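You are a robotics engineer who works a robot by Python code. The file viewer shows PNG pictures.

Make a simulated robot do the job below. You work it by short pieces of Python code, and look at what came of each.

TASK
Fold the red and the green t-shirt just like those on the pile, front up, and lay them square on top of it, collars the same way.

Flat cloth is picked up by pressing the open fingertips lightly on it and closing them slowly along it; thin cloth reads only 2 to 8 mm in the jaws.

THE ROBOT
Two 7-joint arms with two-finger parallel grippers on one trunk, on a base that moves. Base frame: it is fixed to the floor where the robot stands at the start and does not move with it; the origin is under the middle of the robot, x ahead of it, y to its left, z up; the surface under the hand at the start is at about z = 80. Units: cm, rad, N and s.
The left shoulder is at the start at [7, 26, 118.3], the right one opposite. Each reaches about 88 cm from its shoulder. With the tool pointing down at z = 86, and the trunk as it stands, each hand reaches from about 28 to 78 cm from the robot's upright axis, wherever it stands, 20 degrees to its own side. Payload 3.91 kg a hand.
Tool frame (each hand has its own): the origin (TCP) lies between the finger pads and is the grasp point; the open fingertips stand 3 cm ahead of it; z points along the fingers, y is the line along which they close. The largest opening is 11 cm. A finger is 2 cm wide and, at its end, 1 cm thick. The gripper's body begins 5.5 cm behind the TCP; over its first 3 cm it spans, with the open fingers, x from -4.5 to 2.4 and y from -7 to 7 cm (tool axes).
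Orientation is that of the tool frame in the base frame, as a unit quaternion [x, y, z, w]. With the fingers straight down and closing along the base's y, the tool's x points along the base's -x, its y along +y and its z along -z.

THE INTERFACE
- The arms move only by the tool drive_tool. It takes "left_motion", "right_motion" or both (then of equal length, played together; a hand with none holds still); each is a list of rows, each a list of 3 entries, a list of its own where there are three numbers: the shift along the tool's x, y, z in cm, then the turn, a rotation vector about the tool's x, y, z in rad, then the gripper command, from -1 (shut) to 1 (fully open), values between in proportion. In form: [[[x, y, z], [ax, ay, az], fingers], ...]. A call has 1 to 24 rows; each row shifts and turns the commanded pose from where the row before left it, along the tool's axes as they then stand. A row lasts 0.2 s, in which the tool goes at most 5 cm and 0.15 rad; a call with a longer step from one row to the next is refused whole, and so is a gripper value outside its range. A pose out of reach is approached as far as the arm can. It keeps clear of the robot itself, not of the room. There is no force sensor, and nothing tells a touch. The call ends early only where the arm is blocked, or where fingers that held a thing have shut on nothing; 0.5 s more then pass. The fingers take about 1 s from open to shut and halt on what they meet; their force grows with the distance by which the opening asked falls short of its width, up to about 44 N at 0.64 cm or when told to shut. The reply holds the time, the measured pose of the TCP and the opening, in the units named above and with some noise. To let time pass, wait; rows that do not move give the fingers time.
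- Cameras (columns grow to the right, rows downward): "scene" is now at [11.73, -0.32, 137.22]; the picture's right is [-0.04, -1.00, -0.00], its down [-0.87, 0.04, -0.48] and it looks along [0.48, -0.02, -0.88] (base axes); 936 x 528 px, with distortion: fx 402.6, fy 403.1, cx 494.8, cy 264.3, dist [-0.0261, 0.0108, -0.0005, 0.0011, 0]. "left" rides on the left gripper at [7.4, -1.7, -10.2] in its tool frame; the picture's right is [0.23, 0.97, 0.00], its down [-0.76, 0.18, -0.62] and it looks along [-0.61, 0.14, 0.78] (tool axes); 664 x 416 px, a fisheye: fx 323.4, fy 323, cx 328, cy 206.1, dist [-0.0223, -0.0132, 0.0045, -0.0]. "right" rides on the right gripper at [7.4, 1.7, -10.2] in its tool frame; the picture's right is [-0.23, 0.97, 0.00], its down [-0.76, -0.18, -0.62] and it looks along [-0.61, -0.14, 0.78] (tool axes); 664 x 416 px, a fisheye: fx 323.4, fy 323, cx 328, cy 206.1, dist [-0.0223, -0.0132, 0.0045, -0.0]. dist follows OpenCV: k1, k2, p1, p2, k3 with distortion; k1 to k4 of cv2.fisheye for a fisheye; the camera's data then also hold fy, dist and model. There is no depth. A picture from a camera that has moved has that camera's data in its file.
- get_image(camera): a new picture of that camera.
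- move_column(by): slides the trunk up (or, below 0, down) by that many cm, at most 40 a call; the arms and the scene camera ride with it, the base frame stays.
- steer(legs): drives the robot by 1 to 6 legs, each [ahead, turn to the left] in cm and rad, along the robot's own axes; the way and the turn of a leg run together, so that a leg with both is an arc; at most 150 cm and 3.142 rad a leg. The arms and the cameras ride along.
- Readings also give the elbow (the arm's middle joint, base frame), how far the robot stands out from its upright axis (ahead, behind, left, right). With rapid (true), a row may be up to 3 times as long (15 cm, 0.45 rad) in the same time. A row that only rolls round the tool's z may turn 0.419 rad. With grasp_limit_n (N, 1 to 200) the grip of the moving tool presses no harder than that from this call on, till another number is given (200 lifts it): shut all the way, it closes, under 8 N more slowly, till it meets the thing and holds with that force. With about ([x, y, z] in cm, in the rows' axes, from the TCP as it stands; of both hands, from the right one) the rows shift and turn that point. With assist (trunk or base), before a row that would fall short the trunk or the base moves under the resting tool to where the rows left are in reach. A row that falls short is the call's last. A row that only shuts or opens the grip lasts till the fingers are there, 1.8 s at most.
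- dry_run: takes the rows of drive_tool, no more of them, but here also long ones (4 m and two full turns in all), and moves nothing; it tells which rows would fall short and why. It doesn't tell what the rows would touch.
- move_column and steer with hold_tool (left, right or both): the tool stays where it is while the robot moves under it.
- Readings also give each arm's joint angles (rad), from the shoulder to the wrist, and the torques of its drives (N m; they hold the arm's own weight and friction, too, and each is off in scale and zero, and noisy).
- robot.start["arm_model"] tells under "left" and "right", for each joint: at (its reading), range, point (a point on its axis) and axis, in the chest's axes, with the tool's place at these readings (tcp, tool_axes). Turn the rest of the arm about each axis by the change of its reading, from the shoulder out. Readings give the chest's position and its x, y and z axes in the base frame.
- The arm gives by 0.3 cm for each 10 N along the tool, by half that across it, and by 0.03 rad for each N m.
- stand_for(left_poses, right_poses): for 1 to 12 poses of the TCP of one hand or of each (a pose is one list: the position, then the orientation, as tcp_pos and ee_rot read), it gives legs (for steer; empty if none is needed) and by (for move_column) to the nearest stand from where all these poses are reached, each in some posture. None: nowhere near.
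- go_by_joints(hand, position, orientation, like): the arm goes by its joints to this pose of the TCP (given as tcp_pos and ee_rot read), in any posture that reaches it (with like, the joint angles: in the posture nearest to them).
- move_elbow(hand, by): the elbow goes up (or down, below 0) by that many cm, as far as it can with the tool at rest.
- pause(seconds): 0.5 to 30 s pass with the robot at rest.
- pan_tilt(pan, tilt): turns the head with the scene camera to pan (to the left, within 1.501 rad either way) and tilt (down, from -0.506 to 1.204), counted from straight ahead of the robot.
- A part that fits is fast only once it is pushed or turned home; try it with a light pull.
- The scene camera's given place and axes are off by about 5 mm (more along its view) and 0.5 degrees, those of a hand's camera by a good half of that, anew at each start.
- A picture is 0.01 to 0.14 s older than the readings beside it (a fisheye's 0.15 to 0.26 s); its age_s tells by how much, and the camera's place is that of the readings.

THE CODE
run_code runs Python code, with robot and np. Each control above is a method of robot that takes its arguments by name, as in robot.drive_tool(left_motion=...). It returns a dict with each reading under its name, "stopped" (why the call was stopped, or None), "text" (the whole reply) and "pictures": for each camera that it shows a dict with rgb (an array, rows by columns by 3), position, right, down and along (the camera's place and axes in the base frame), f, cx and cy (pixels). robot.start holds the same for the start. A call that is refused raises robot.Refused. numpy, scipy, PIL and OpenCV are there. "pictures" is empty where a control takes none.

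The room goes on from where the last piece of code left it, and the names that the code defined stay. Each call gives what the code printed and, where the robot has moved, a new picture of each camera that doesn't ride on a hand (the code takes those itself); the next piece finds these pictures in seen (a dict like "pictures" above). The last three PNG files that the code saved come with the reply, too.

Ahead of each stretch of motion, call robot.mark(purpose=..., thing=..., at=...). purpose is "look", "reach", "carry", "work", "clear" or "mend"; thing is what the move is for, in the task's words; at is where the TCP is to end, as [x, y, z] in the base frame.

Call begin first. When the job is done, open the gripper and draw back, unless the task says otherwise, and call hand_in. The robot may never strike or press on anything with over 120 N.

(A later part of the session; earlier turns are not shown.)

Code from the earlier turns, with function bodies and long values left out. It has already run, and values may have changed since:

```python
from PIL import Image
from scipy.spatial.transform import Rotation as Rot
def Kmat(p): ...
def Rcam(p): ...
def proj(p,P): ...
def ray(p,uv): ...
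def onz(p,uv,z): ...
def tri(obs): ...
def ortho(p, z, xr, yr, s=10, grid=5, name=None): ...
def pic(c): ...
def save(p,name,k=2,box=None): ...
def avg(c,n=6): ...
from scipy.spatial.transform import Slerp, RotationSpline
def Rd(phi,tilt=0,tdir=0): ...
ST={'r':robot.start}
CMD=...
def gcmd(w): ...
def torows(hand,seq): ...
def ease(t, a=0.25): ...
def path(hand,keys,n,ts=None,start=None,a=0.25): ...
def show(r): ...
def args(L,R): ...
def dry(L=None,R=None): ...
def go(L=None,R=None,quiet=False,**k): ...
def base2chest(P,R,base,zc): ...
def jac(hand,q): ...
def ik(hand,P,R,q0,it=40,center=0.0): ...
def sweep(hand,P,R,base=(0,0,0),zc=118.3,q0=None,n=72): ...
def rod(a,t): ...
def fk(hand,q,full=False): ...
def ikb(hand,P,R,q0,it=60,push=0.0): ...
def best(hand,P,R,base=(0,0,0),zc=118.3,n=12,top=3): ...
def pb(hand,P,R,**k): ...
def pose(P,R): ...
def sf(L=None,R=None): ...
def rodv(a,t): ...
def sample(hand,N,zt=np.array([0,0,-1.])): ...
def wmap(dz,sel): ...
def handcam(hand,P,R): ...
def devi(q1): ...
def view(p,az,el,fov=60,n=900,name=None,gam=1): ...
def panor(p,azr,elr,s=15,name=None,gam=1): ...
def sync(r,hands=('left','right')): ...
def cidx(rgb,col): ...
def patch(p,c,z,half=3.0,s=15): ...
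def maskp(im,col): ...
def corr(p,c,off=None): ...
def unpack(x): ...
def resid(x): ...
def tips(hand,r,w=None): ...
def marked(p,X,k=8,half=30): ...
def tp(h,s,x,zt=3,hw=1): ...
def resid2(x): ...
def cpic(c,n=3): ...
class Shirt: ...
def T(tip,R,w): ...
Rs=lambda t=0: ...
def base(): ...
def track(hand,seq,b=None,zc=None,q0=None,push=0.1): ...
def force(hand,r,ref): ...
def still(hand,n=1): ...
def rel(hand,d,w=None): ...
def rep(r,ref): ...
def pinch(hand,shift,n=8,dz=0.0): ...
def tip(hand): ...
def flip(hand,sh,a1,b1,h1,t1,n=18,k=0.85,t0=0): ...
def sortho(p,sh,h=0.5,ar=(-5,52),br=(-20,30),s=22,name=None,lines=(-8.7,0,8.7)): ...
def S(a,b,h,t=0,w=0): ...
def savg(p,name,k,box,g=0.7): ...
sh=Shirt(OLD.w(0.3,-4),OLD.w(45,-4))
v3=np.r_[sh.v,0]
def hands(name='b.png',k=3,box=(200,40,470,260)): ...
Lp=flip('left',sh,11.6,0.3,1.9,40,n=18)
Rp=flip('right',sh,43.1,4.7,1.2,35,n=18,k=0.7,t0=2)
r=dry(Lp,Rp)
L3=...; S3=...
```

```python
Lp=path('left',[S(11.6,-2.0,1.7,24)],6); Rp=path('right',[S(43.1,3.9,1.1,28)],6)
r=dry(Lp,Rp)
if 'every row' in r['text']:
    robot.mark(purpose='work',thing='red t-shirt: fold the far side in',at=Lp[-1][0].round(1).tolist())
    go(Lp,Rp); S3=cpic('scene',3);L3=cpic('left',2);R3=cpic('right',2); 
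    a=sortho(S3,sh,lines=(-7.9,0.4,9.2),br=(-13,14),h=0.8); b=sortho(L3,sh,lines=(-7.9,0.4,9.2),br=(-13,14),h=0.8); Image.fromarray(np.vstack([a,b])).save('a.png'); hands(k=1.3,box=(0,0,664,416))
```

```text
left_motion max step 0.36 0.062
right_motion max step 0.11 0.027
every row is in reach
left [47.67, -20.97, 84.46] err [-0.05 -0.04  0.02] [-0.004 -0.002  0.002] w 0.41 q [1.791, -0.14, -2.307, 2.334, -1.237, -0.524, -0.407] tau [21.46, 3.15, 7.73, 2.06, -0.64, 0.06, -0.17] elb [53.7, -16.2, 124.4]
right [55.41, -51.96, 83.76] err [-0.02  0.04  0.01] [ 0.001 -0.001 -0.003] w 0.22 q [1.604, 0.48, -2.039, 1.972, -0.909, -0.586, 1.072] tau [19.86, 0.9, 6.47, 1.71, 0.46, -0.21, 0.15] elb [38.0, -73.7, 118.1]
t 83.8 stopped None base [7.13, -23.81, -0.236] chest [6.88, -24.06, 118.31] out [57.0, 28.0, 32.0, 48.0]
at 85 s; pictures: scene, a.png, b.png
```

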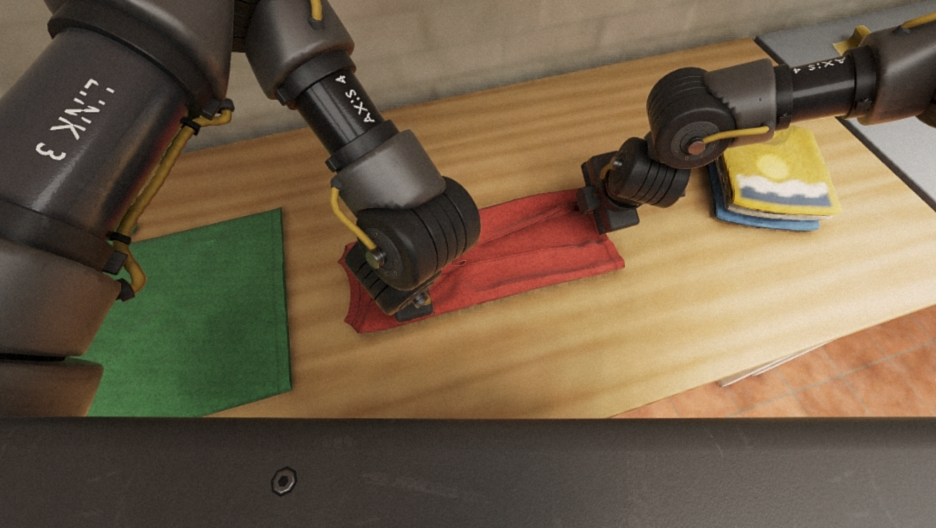

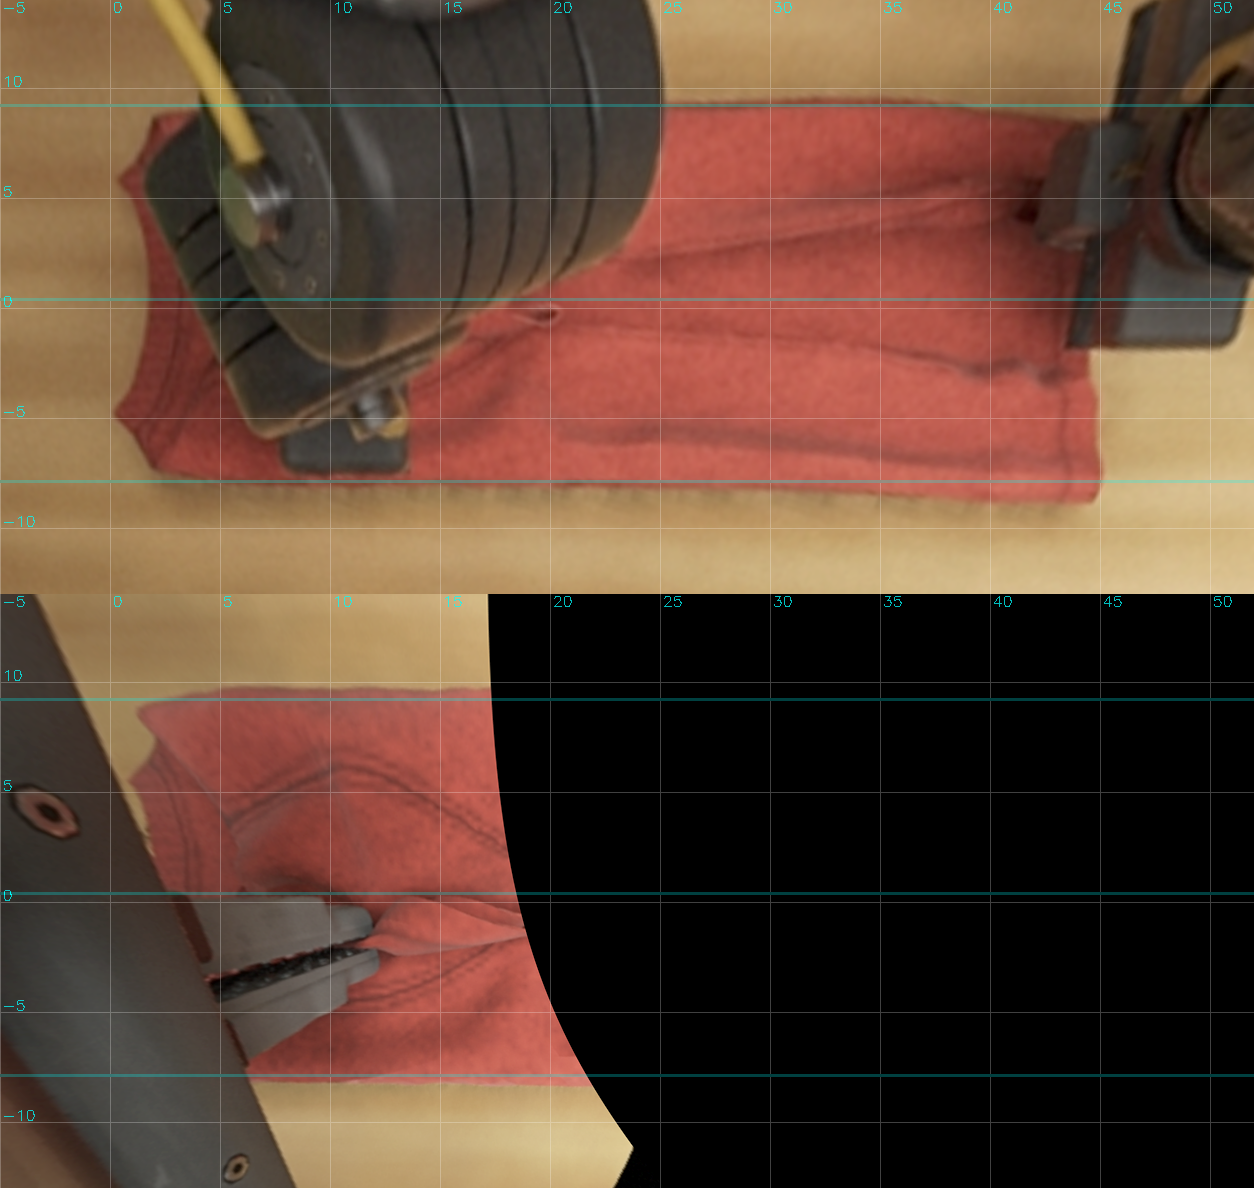

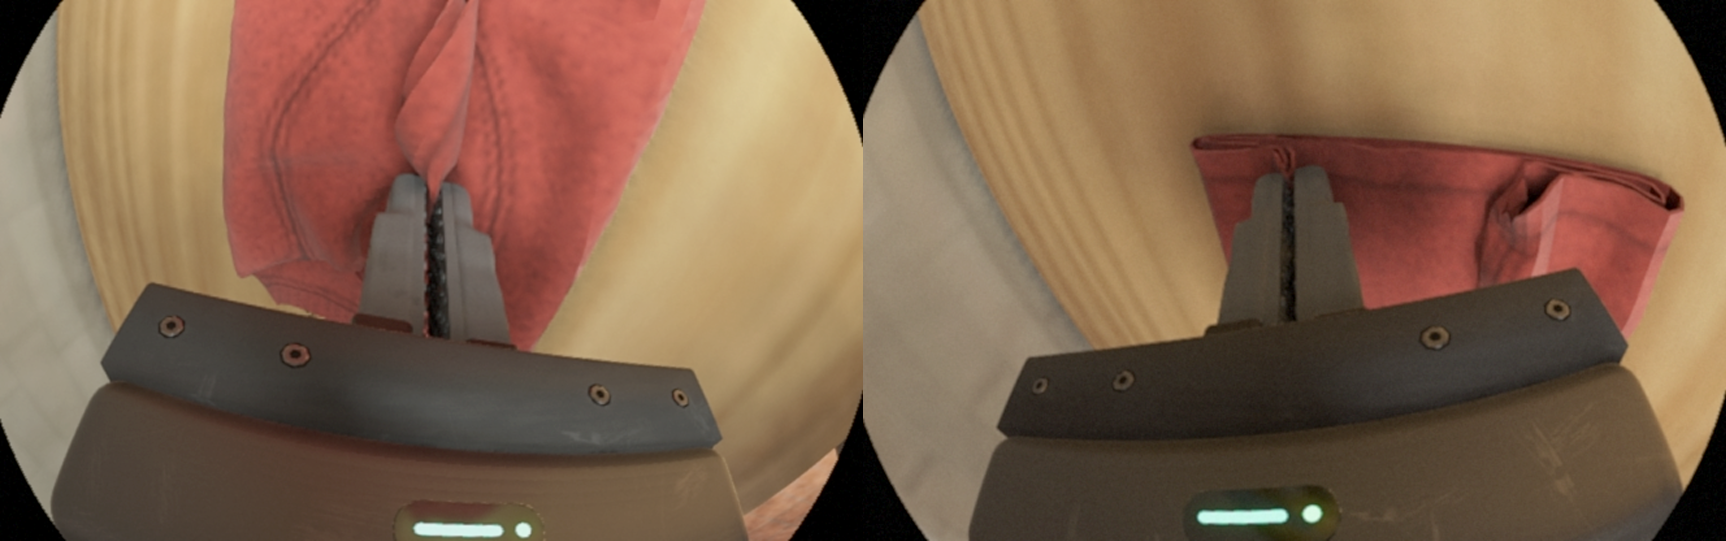

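```python
Lp=path('left',[S(11.6,-3.2,1.8,10,2.6)],5,a=0.15); Rp=path('right',[S(43.1,2.9,1.25,10,2.2)],5,a=0.15)
Lp+=path('left',[S(11.6,-4.5,1.5,0,2.6),S(11.8,-9.0,1.5,0,2.6),S(13,-10,4,0,2.6),S(17,-3,10,0,3.5)],14,start=Lp[-1],ts=[0.15,0.5,0.68,1],a=0.12)
Rp+=path('right',[S(43.1,2.0,1.0,0,2.2),S(43.1,-0.6,1.0,0,2.2),S(43.3,-1.6,3.5,0,2.6),S(45,-6,9,0,3.5)],14,start=Rp[-1],ts=[0.15,0.5,0.68,1],a=0.12)
r=dry(Lp,Rp)
if 'every row' in r['text']:
    robot.mark(purpose='clear',thing='red t-shirt: let go of the far side and brush it flat',at=Lp[-1][0].round(1).tolist())
    go(Lp,Rp); S3=cpic('scene',3);L3=cpic('left',2);R3=cpic('right',2); 
    a=sortho(S3,sh,lines=(-7.9,0.4,9.2),br=(-13,14),h=0.8); b=sortho(L3,sh,lines=(-7.9,0.4,9.2),br=(-13,14),h=0.8); Image.fromarray(np.vstack([a,b])).save('a.png'); hands(k=1.3,box=(0,0,664,416))
```

```text
left_motion max step 2.99 0.081
right_motion max step 1.92 0.081
every row is in reach
left [48.31, -26.29, 93.04] err [0.03 0.02 0.04] [-0.003 -0.     0.001] w 3.55 q [1.948, 0.131, -2.026, 2.115, -1.038, 0.12, -0.909] tau [24.09, 2.73, 9.6, -0.17, -0.01, 0.13, -0.15] elb [55.0, -6.6, 131.0]
right [47.08, -54.4, 91.97] err [-0.    0.04 -0.03] [ 0.    -0.003 -0.002] w 3.4 q [1.833, 0.504, -1.965, 2.056, -1.23, 0.077, 1.223] tau [19.05, -0.61, 6.07, 0.04, 0.01, 0.3, 0.15] elb [36.6, -74.2, 126.2]
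t 92.3 stopped None base [7.13, -23.81, -0.236] chest [6.91, -24.02, 118.38] out [52.0, 28.0, 36.0, 49.0]
at 92 s; pictures: scene, a.png, b.png
```

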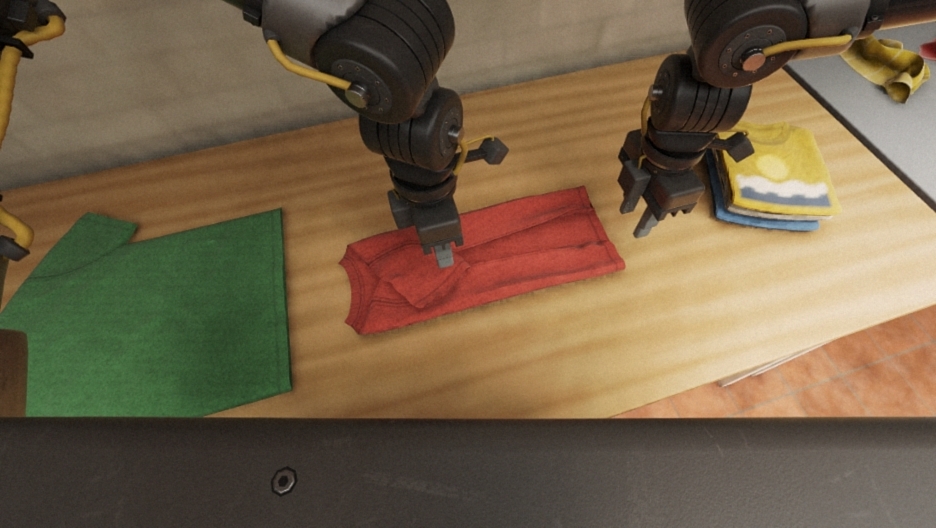

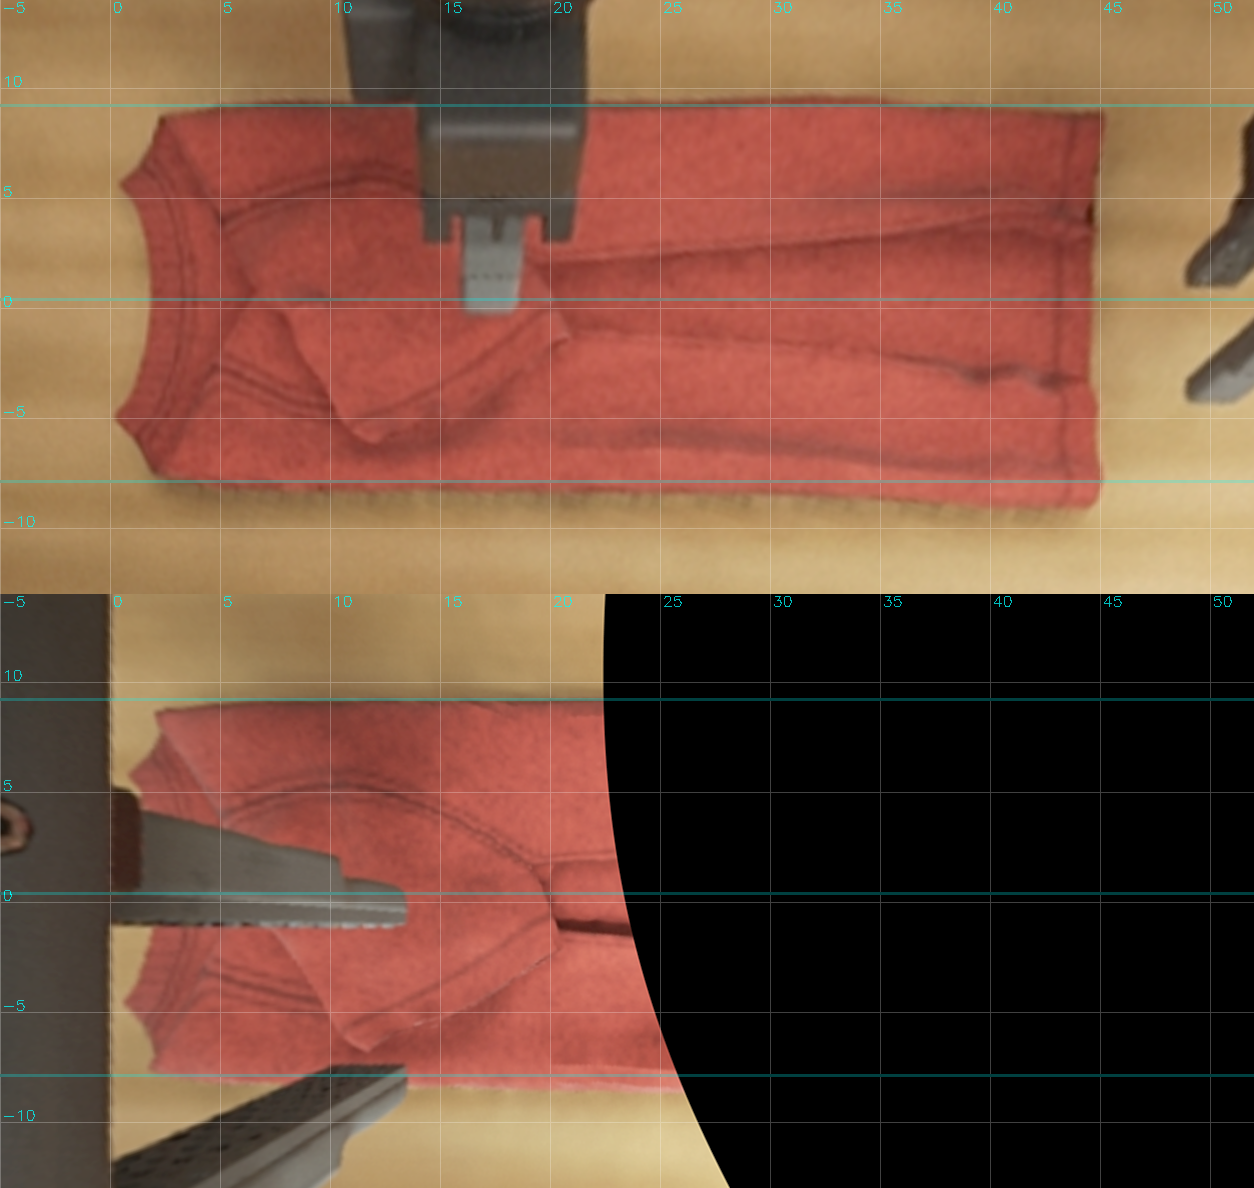

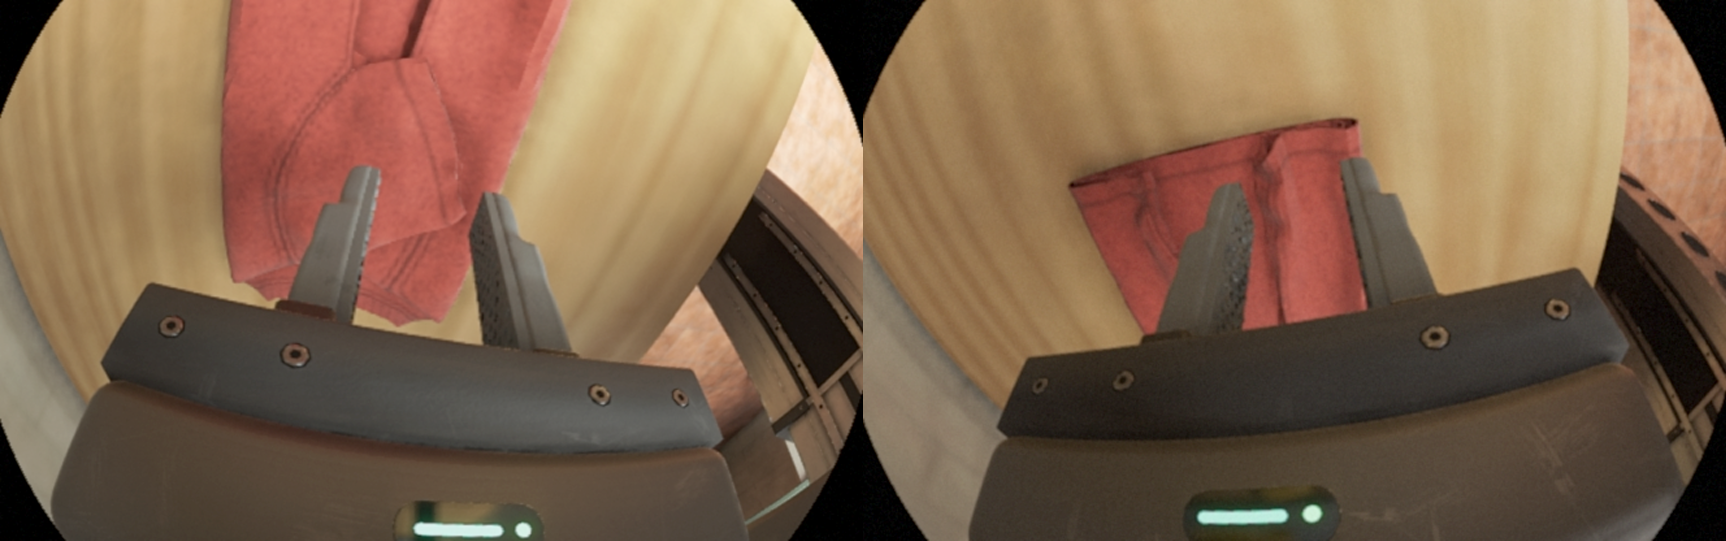

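```python
print(CMD['left'][0],CMD['right'][0],base(),ST['r']['time'])
def H(a,b,h,tv=0,tu=0,w=0,s=None):
    "jaws close along the shirt's length, camera on the far side; tv: fingers lean away from robot, tu: fingers lean toward the hem"
    s=s or sh
    R=Rd(s.av,tv,s.av); u=np.radians(s.au); R=Rot.from_rotvec(np.array([np.sin(u),-np.cos(u),0])*np.radians(tu))*R
    return T(s.w(a,b,h),R,w)
print(H(0,0,0,0,30)[1].apply([0,0,1]),sh.u)
b0=base()
def chk(hand,keys,hd,zc=118.3,bxy=None):
    bxy=bxy or b0[:2]
    return ' '.join(f'{e:.1f}/{m:.2f}j{j}' for e,m,j,q in track(hand,keys,b=(bxy[0],bxy[1],np.radians(hd)),zc=zc,push=0.15))
for hd in (-20,-24,-28):
    print('heading',hd)
    print(' L',chk('left',[H(30,7,8,-3),H(42,7,0.4,-5),H(35,7,10,-5),H(28,7,17,-5),H(22,7,22,-5)],hd))
    print(' R',chk('right',[H(44,-7,8,10),H(42,-7,0.4,12),H(35,-7,10,12),H(28,-7,17,12),H(22,-7,22,12)],hd))
for hd in (0,6,12,18):
    print('heading',hd)
    print(' L',chk('left',[H(28,7,17,-5),H(22,7,22,-5),H(14,7,19,-5),H(5,7,10,-5),H(-4,7,2,-5,-15),H(14,7,1.2,-5),H(14,7,26,-5)],hd))
    print(' R',chk('right',[H(28,-7,17,12),H(22,-7,22,12),H(14,-7,19,12),H(5,-7,10,12),H(-4,-7,2,12,-15),H(14,-7,1.2,12),H(14,-7,26,12)],hd))
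```

```text
[ 48.28350522 -26.30630342  93.        ] [ 47.08049171 -54.44085084  92.        ] (6.91, -24.02, -0.236) 92.3
[ 0.03197936 -0.49897627 -0.8660254 ] [ 0.06395872 -0.99795255]
heading -20
 L 0.0/0.41j2 2.5/0.00j2 0.0/0.28j2 0.0/0.44j5 0.0/0.43j3
 R 0.0/0.38j4 0.0/0.45j4 0.0/0.33j4 0.0/0.36j4 0.0/0.26j2
heading -24
 L 0.0/0.43j5 0.0/0.11j2 0.0/0.38j2 0.0/0.43j3 0.0/0.42j3
 R 0.0/0.46j4 0.0/0.46j5 0.0/0.40j4 0.0/0.32j2 0.0/0.21j2
heading -28
 L 0.0/0.43j5 0.0/0.25j2 0.0/0.43j5 0.0/0.43j3 0.0/0.40j5
 R 0.0/0.47j5 0.0/0.47j5 0.0/0.40j2 0.0/0.26j2 0.0/0.16j2
heading 0
 L 3.4/0.00j2 0.0/0.13j2 0.0/0.35j2 0.0/0.43j5 0.0/0.30j5 0.0/0.34j2 0.0/0.34j2
 R 0.0/0.02j4 0.0/0.14j4 0.0/0.29j2 0.0/0.04j2 0.0/0.03j2 0.0/0.20j2 0.0/0.35j4
heading 6
 L 11.7/0.00j2 1.7/0.00j2 0.0/0.21j2 0.0/0.43j5 0.0/0.29j5 0.0/0.19j2 0.0/0.20j2
 R 4.1/0.00j4 0.0/0.04j4 0.0/0.21j4 0.0/0.11j2 0.0/0.10j2 0.0/0.25j2 0.0/0.25j4
heading 12
 L 18.4/0.00j2 9.4/0.00j2 0.0/0.05j2 0.0/0.29j2 0.0/0.26j2 0.0/0.04j2 0.0/0.04j2
 R 9.1/0.00j4 2.8/0.00j4 0.0/0.11j4 0.0/0.18j2 0.0/0.17j2 0.0/0.25j4 0.0/0.16j4
heading 18
 L 24.3/0.00j2 15.9/0.00j2 5.6/0.00j2 0.0/0.14j2 0.0/0.11j2 8.1/0.00j2 6.0/0.00j2
 R 14.3/0.00j4 7.7/0.00j4 0.0/0.02j4 0.0/0.24j2 0.0/0.23j2 0.0/0.16j4 0.0/0.07j4
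at 92 s; pictures: none, as the robot has not moved
```

```python
robot.mark(purpose='reach',thing='red t-shirt: both corners of the hem',at=sh.w(41.6,7,6).round(1).tolist())
r=robot.steer(legs=[[0,np.radians(-26.5)+0.236]]); sync(r); show(r)
kL=H(41.6,7.0,2.5,-5,0,5.0); kR=H(41.6,-7.2,2.5,10,0,5.0)
mid=lambda hand,k,s:Slerp([0,1],Rot.concatenate([CMD[hand][1],k[1]]))(s)
Lp=path('left',[(sh.w(35,7.5,11),mid('left',kL,0.7),5.0),kL],19,ts=[0.62,1],a=0.2)
Rp=path('right',[(sh.w(46,-9,10),mid('right',kR,0.7),5.0),kR],19,ts=[0.62,1],a=0.2)
r=dry(Lp,Rp)
```

```text
left [46.71, -35.54, 92.97] err [0. 0. 0.] [0. 0. 0.] w 3.55 q [1.946, 0.129, -2.026, 2.117, -1.038, 0.117, -0.908] tau [24.09, 2.49, 9.72, -0.31, 0.05, 0.19, -0.25] elb [57.7, -18.0, 131.0]
right [39.19, -62.66, 91.95] err [0. 0. 0.] [0. 0. 0.] w 3.4 q [1.833, 0.504, -1.965, 2.056, -1.23, 0.077, 1.222] tau [19.99, 0.5, 6.27, 0.2, -0.11, 0.27, 0.18] elb [24.5, -79.6, 126.1]
t 93.7 stopped None base [7.13, -23.96, -0.464] chest [6.97, -23.96, 118.38] out [52.0, 28.0, 36.0, 49.0]
left_motion max step 2.1 0.134
right_motion max step 1.18 0.134
every row is in reach
at 94 s; pictures: scene
```

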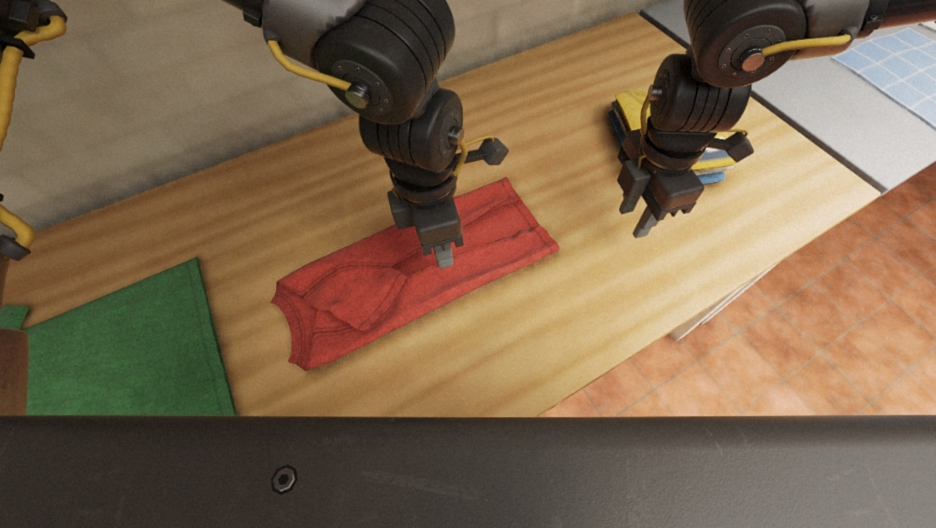

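```python
from scipy.spatial.distance import cdist
def handpts(hand,k):
    s=-1 if hand=='left' else 1; P=[]
    for x in np.linspace(-4.5,2.6,5):
        for y in np.linspace(-7,7,8):
            for z in (-5.5,-8.5,-11.5): P.append([x,y,z])
    for d in np.array(np.meshgrid([-1,1],[-1,1],[-1,1])).reshape(3,-1).T: P.append(np.array([7.9,1.8*s,-10.9])+2.0*d)
    for t in np.linspace(0,6.28,12):
        for z in (-13,-16,-19,-22): P.append([(4.2 if z>-15 else 5.8)*np.cos(t),(4.2 if z>-15 else 5.8)*np.sin(t),z])
    return k[0]+k[1].apply(np.array(P))
def gap(Lp,Rp): return min(cdist(handpts('left',a),handpts('right',b)).min() for a,b in zip(Lp,Rp)).round(1)
print('gap',gap(Lp,Rp))
if gap(Lp,Rp)>2.5:
    ref=go(Lp,Rp); S3=cpic('scene',2);L3=cpic('left',2);R3=cpic('right',2)
    a=sortho(L3,sh,h=0.6,ar=(30,50),br=(-12,12),s=32); b=sortho(R3,sh,h=0.6,ar=(30,50),br=(-12,12),s=32); Image.fromarray(np.hstack([a,b])).save('a.png'); hands(k=1.3,box=(0,0,664,416))
```

```text
gap 2.4
at 94 s; pictures: none, as the robot has not moved
```

```python
TL,TR=-6,14
kL=H(41.6,7.0,2.5,TL,0,5.0); kR=H(41.6,-7.2,2.5,TR,0,5.0)
Lp=path('left',[(sh.w(35,8.5,11),mid('left',kL,0.7),5.0),kL],19,ts=[0.62,1],a=0.2)
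Rp=path('right',[(sh.w(46,-10,10),mid('right',kR,0.7),5.0),kR],19,ts=[0.62,1],a=0.2)
print([gap([a],[b]) for a,b in zip(Lp,Rp)]); r=dry(Lp,Rp)
if gap(Lp,Rp)>2.5 and 'every row' in r['text']:
    ref=go(Lp,Rp); S3=cpic('scene',2);L3=cpic('left',2);R3=cpic('right',2)
    a=sortho(L3,sh,h=0.6,ar=(30,50),br=(-12,12),s=32); b=sortho(R3,sh,h=0.6,ar=(30,50),br=(-12,12),s=32); Image.fromarray(np.hstack([a,b])).save('a.png'); hands(k=1.3,box=(0,0,664,416))
```

```text
[np.float64(12.6), np.float64(12.5), np.float64(11.4), np.float64(10.9), np.float64(11.9), np.float64(10.2), np.float64(10.0), np.float64(10.7), np.float64(10.3), np.float64(8.9), np.float64(7.3), np.float64(7.0), np.float64(7.7), np.float64(5.3), np.float64(4.4), np.float64(4.9), np.float64(4.9), np.float64(4.8), np.float64(4.7)]
left_motion max step 2.26 0.134
right_motion max step 1.22 0.135
every row is in reach
left [60.08, -50.26, 85.48] err [-0.07 -0.06 -0.  ] [-0.001 -0.001  0.   ] w 4.96 q [1.602, -0.162, -2.016, 0.873, -1.232, 0.412, 0.038] tau [29.89, 1.16, 7.63, -1.12, -0.12, 0.17, -0.16] elb [53.8, -28.4, 118.1]
right [44.92, -51.25, 85.42] err [-0.02 -0.08  0.01] [0.004 0.002 0.001] w 5.0 q [1.702, 0.211, -2.033, 2.018, -1.035, -0.291, -0.354] tau [19.78, 1.71, 6.42, 1.22, 0.27, 0.02, 0.25] elb [32.6, -71.9, 121.8]
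t 97.8 stopped None base [7.13, -23.96, -0.464] chest [6.9, -24.06, 118.27] out [68.0, 28.0, 32.0, 39.0]
at 98 s; pictures: scene, a.png, b.png
```

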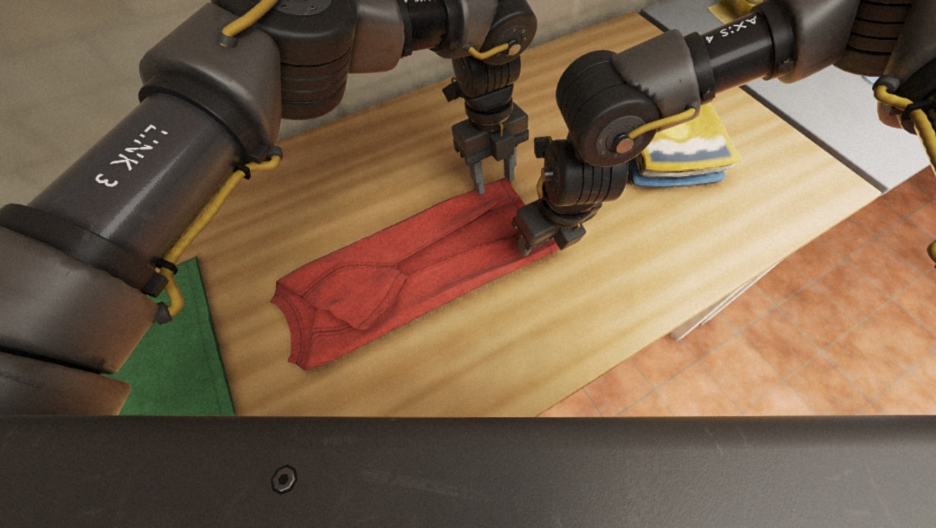

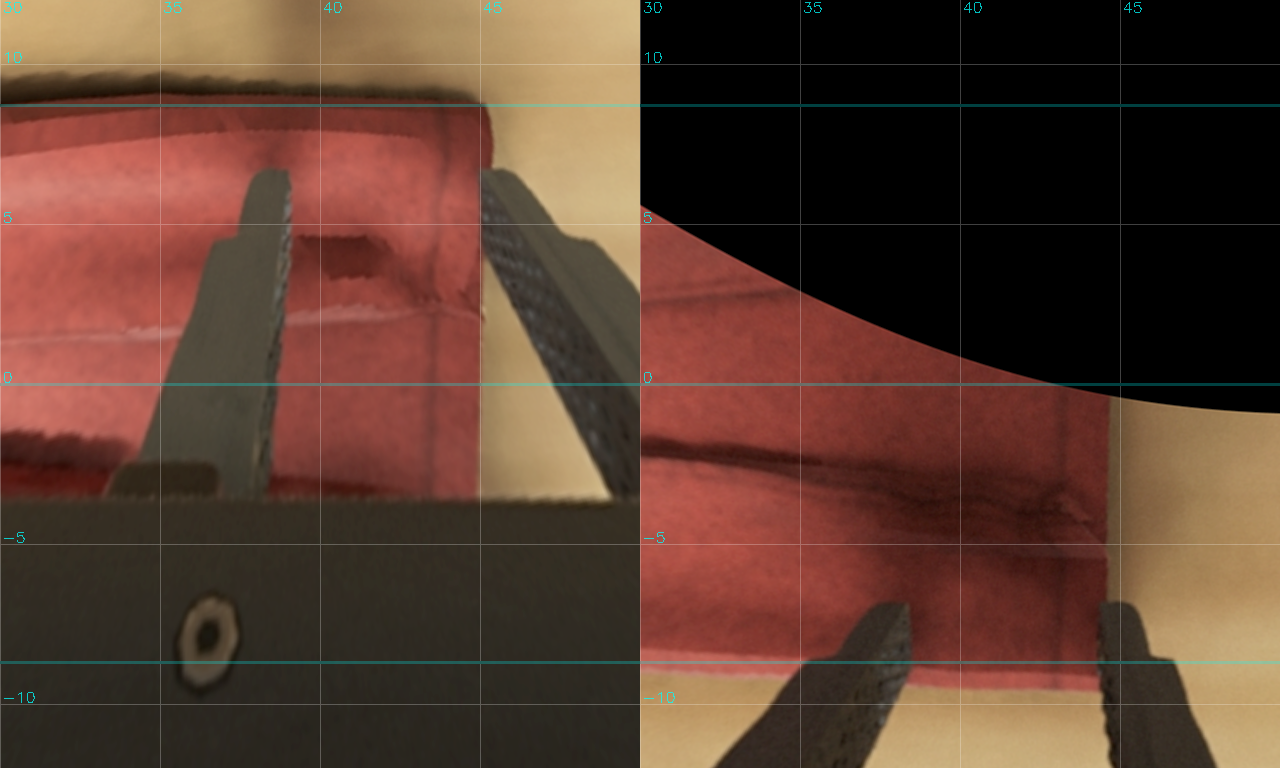

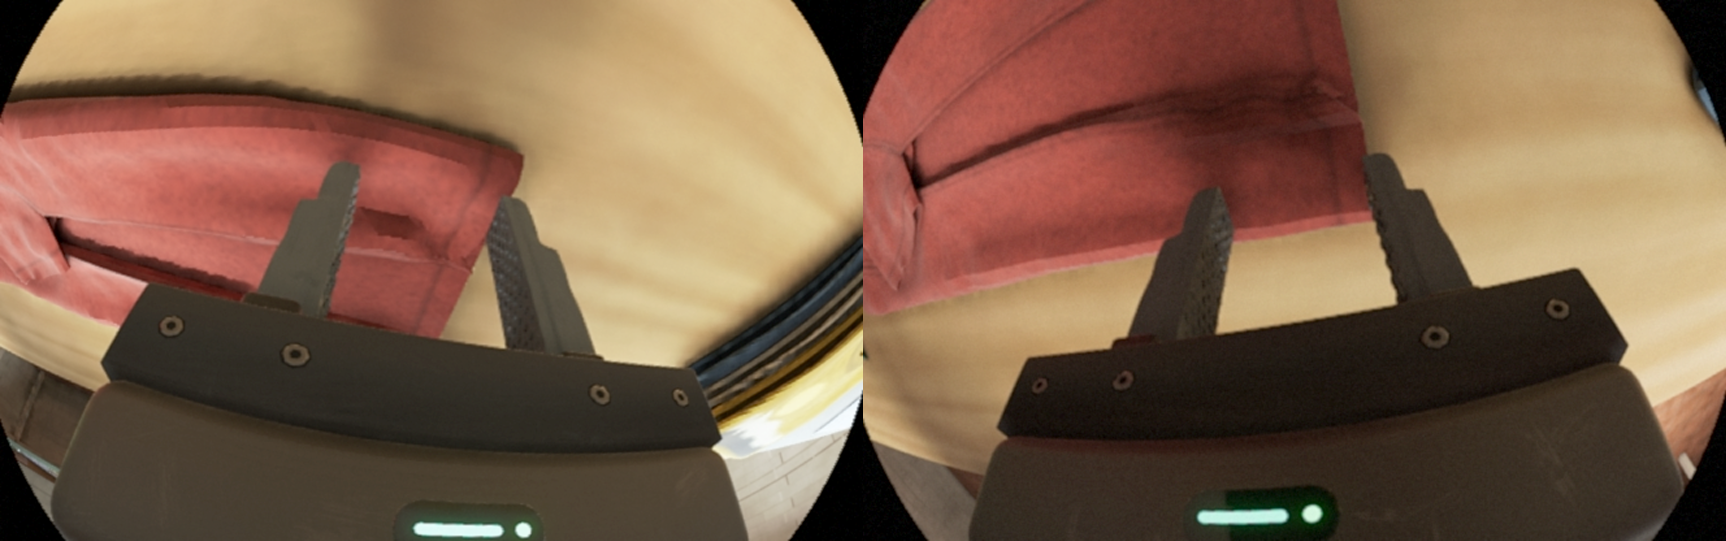

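```python
u3=np.r_[sh.u,0]
robot.mark(purpose='reach',thing='red t-shirt: pinch both corners of the hem',at=sh.w(39.8,6.9,3.5).round(1).tolist())
r=go(path('left',[H(41.8,6.9,0.5,TL,0,5.0)],5),path('right',[H(41.4,-6.9,0.6,TR,0,5.0)],5),quiet=True); rep(r,ref)
dzs=[r[h+'_tcp_pos'][2]-CMD[h][0][2] for h in ('left','right')]
adj=[float(np.clip(d-0.14,-0.2,0.15)) for d in dzs]; print(adj)
def pinch2(hand,shift,n,adj):
    p,R,w=CMD[hand]; out=[(p+[0,0,adj],R,w)] 
    for i in range(1,n+1):
        s=i/n; out.append((p+np.array(shift)*min(1,s*1.12)+[0,0,adj],R,w*(1-s)))
    return out+[out[-1]]
r=go(pinch2('left',-2.0*u3,9,adj[0]),pinch2('right',-2.0*u3,9,adj[1]),grasp_limit_n=18)
S3=cpic('scene',2);L3=cpic('left',2);R3=cpic('right',2); hands(); sortho(S3,sh,name='a.png',br=(-13,14),h=0.8);
```

```text
left z 83.48 dz +0.11 F [0.8 0.2 0.7] tau [29.37, 0.96, 7.53, -0.38, 0.09, 0.17, -0.13] | right z 83.51 dz +0.11 F [ 0.6 -0.1  1.4] tau [19.29, 1.12, 5.66, 1.49, 0.23, 0.05, 0.27]
[-0.03356568610482158, -0.030887178827981088]
left [59.9, -48.39, 83.6] err [-0.03  0.02  0.15] [-0.001 -0.001 -0.002] w 0.67 q [1.587, -0.099, -2.026, 0.986, -1.18, 0.363, 0.093] tau [29.36, 0.19, 8.46, -0.76, -0.22, 0.12, -0.14] elb [55.3, -26.5, 117.5]
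right [44.99, -48.95, 83.61] err [-0.11  0.01  0.13] [-0.002 -0.002  0.002] w 0.55 q [1.655, 0.145, -2.037, 1.984, -1.045, -0.333, -0.319] tau [18.99, 0.14, 5.45, 1.45, 0.34, 0.22, 0.26] elb [34.1, -69.8, 120.1]
t 102.4 stopped None base [7.13, -23.96, -0.464] chest [6.84, -24.01, 118.31] out [67.0, 28.0, 32.0, 36.0]
at 102 s; pictures: scene, b.png, a.png
```

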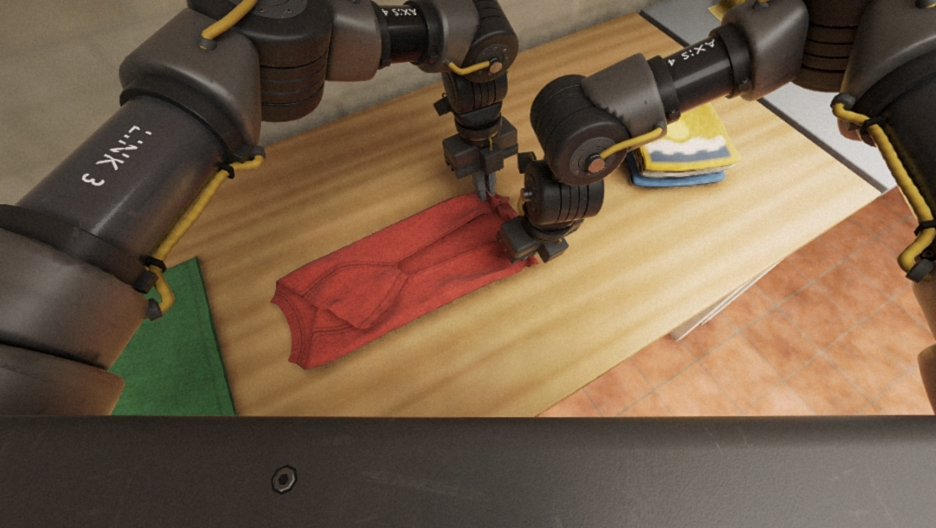

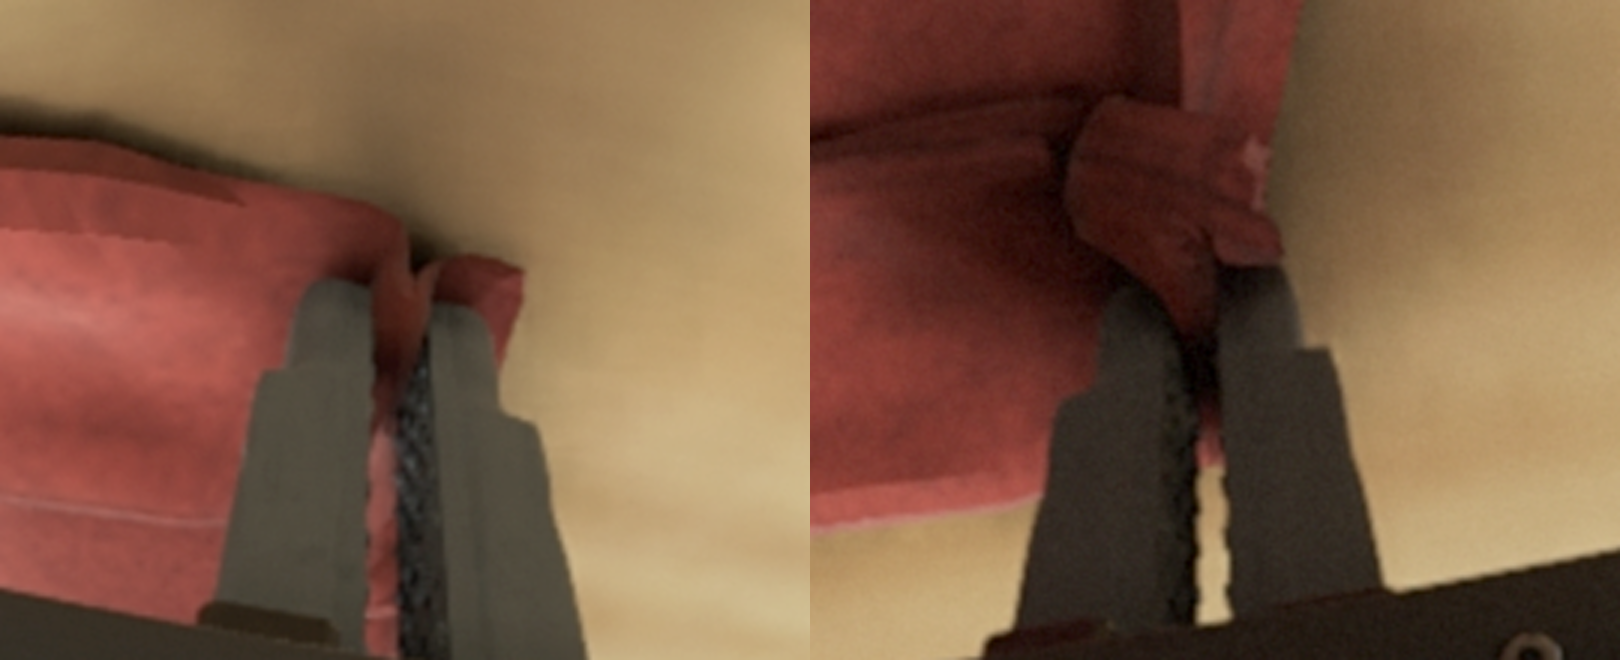

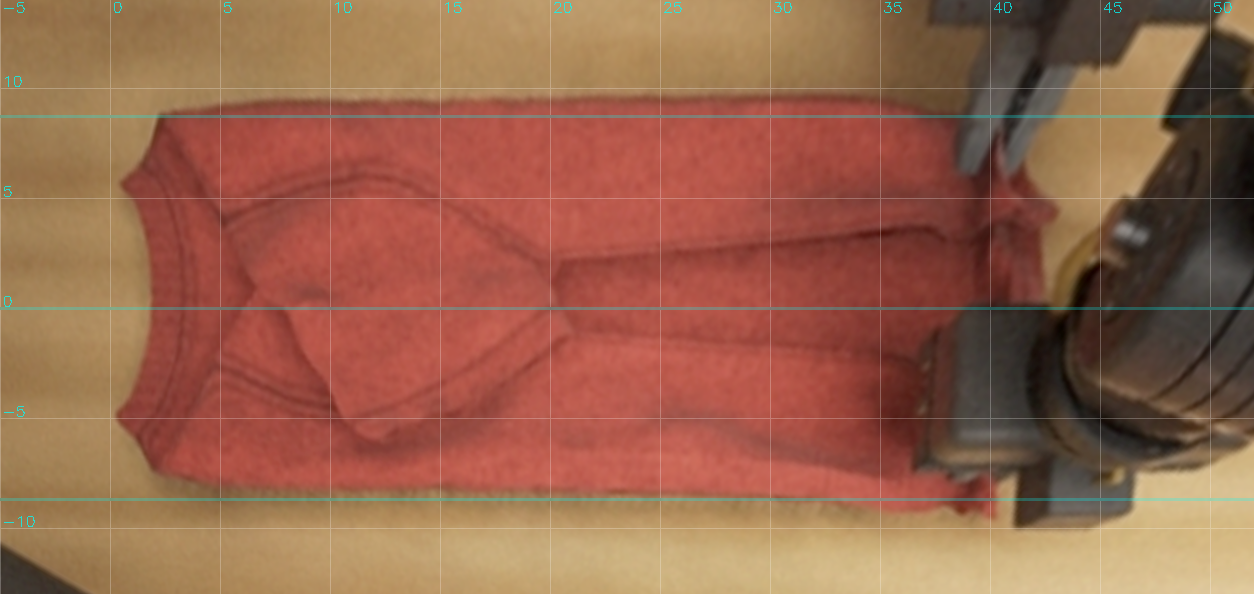

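```python
Lp=path('left',[H(37,7.0,5.5,TL),H(30,7.2,13,TL),H(21,7.3,19.5,TL)],14,a=0.22)
Rp=path('right',[H(36.7,-6.8,5.6,TR),H(29.8,-6.6,13,TR),H(20.8,-6.5,19.5,TR)],14,a=0.22)
print('gap',gap(Lp,Rp)); r=dry(Lp,Rp)
if 'every row' in r['text']:
    robot.mark(purpose='work',thing='red t-shirt: fold the hem up to the collar',at=Lp[-1][0].round(1).tolist())
    go(Lp,Rp); L3=cpic('left',1);R3=cpic('right',1); hands(k=1.3,box=(0,0,664,416))
    for hd in (-4,0,3):
        print(hd,chk('left',[Lp[-1],H(10,7.4,14,TL),H(-1.7,7.5,1.7,TL,-5)],hd),'|',chk('right',[Rp[-1],H(10,-6.4,14,TR),H(-1.7,-6.3,1.7,TR,-15)],hd))
```

```text
gap 4.2
left_motion max step 2.51 0.0
right_motion max step 2.5 0.0
every row is in reach
left [59.12, -29.55, 102.53] err [-0.01  0.07  0.05] [-0.001 -0.001 -0.002] w 0.67 q [2.068, 0.45, -1.988, 1.871, -1.22, 0.468, 0.358] tau [25.89, -1.56, 10.19, -1.03, -0.16, 0.34, -0.17] elb [59.3, -5.6, 134.2]
right [44.24, -30.38, 102.51] err [-0.07 -0.01  0.1 ] [-0.002 -0.     0.   ] w 0.63 q [2.061, -0.258, -1.655, 1.934, -1.23, 0.122, 0.134] tau [15.87, 6.56, 6.06, -1.81, -0.09, 0.01, 0.18] elb [35.5, -53.3, 135.1]
t 105.5 stopped None base [7.13, -23.96, -0.464] chest [6.9, -24.0, 118.42] out [58.0, 28.0, 47.0, 33.0]
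-4 0.0/0.26j2 0.0/0.44j3 0.0/0.37j5 | 0.0/0.20j4 0.0/0.11j2 0.0/0.02j2
0 0.0/0.16j2 0.0/0.44j5 0.0/0.37j5 | 0.0/0.14j4 0.0/0.16j2 0.0/0.07j2
3 0.0/0.08j2 0.0/0.37j2 0.0/0.37j5 | 0.0/0.09j4 0.0/0.19j2 0.0/0.10j2
at 106 s; pictures: scene, b.png
```

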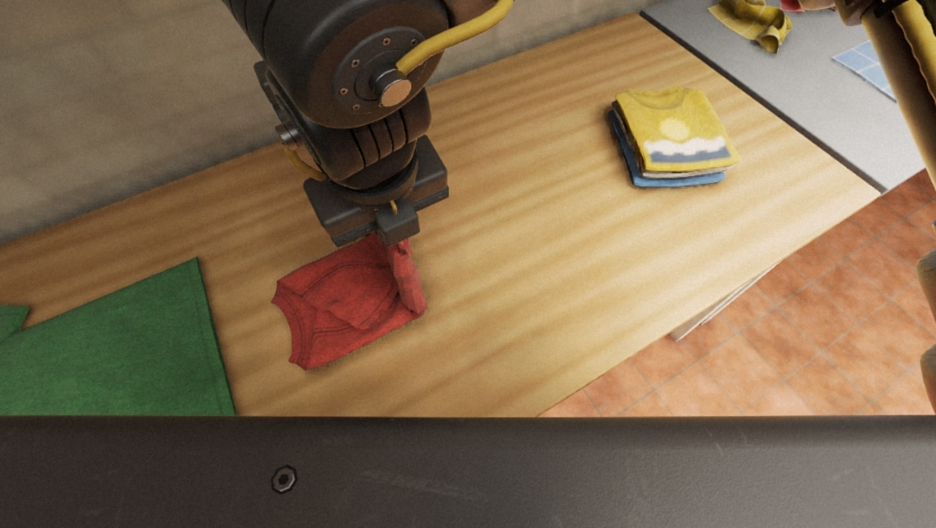

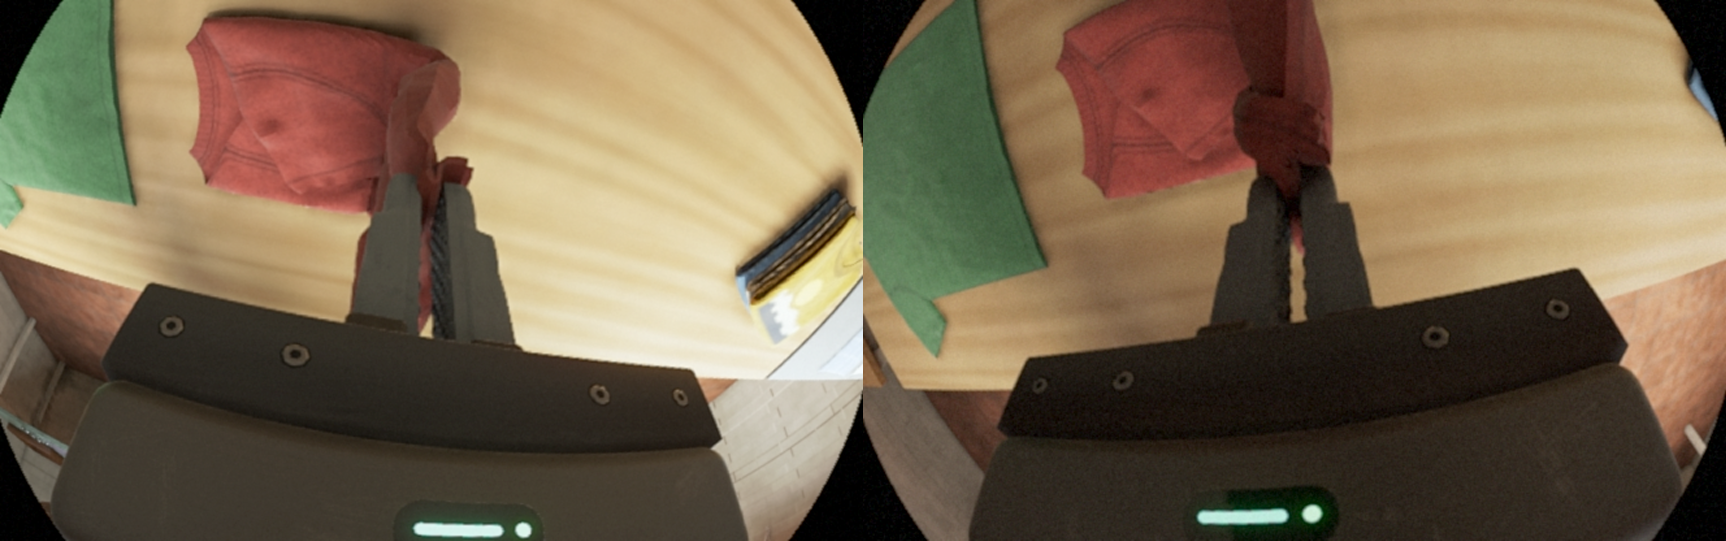

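```python
robot.mark(purpose='work',thing='red t-shirt: fold the hem up to the collar',at=sh.w(-1.7,7.5,4.7).round(1).tolist())
r=robot.steer(legs=[[0,np.radians(2)+0.464]],hold_tool='both'); show(r); sync(r)
Lp=path('left',[H(13,7.4,17,TL),H(4.5,7.5,9.5,TL,-3),H(-1.5,7.5,1.7,TL,-5)],15,a=0.22)
Rp=path('right',[H(12.8,-6.4,17,TR,-3),H(4.3,-6.3,9.5,TR,-9),H(-1.5,-6.3,1.7,TR,-13)],15,a=0.22)
print('gap',gap(Lp,Rp)); r=dry(Lp,Rp)
```

```text
left [59.11, -29.25, 102.49] err [-0.02  0.37  0.01] [0.004 0.002 0.012] w 0.67 q [2.035, -0.291, -2.053, 1.161, -1.18, 0.754, -0.07] tau [25.55, 9.06, 7.28, -2.77, -0.18, 0.14, -0.06] elb [45.7, -9.8, 133.0]
right [44.33, -30.17, 102.5] err [0.02 0.2  0.09] [ 0.005 -0.002  0.009] w 0.63 q [2.093, 0.129, -1.712, 2.421, -1.288, 0.093, 0.688] tau [15.69, 3.18, 4.8, -1.37, -0.31, 0.09, 0.21] elb [48.1, -50.1, 136.9]
t 110.7 stopped None base [6.65, -23.74, 0.04] chest [6.91, -24.04, 118.38] out [63.0, 28.0, 33.0, 35.0]
gap 4.1
left_motion max step 2.56 0.012
right_motion max step 2.55 0.023
every row is in reach
at 111 s; pictures: scene
```

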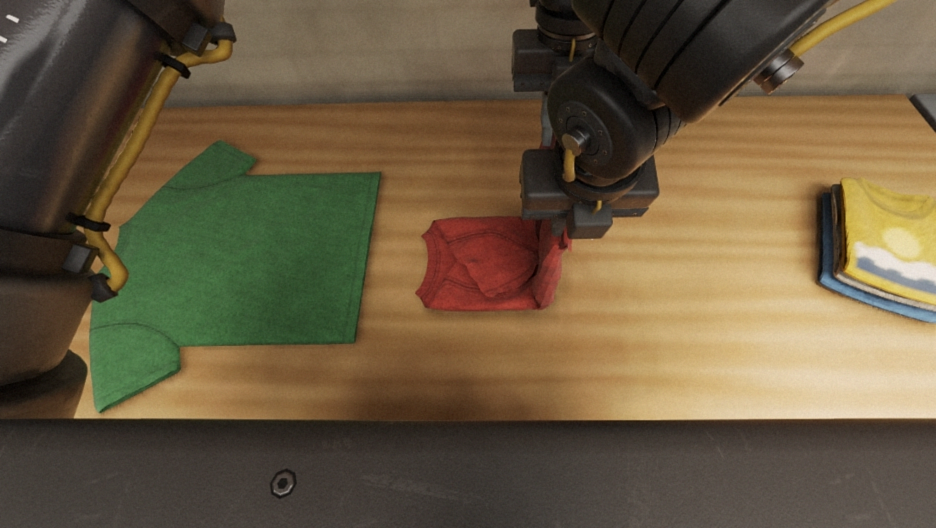

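```python
r=go(Lp,Rp)
S3=cpic('scene',2);L3=cpic('left',2);R3=cpic('right',2); hands(k=1.3,box=(0,0,664,416))
ims=[sortho(p,sh,h=1.2,ar=(-10,25),br=(-13,14),s=22) for p in (S3,L3)]; Image.fromarray(np.hstack(ims)).save('a.png')
```

```text
left [57.87, -7.48, 84.71] err [-0.04 -0.07  0.04] [-0.002  0.005  0.002] w 0.67 q [1.766, 0.162, -2.222, 1.597, -1.047, 0.274, -0.14] tau [28.34, 0.58, 9.06, -0.2, -0.36, 0.17, -0.03] elb [50.0, 7.6, 123.9]
right [43.13, -8.72, 84.6] err [0.01 0.04 0.06] [-0.    -0.001 -0.002] w 0.63 q [1.641, -0.349, -1.955, 1.798, -1.091, -0.351, 0.55] tau [16.47, 1.34, 6.46, 0.52, 0.22, -0.02, 0.26] elb [48.9, -32.7, 119.7]
t 114.3 stopped None base [6.65, -23.74, 0.04] chest [6.88, -24.01, 118.43] out [63.0, 28.0, 37.0, 33.0]
at 114 s; pictures: scene, b.png, a.png
```

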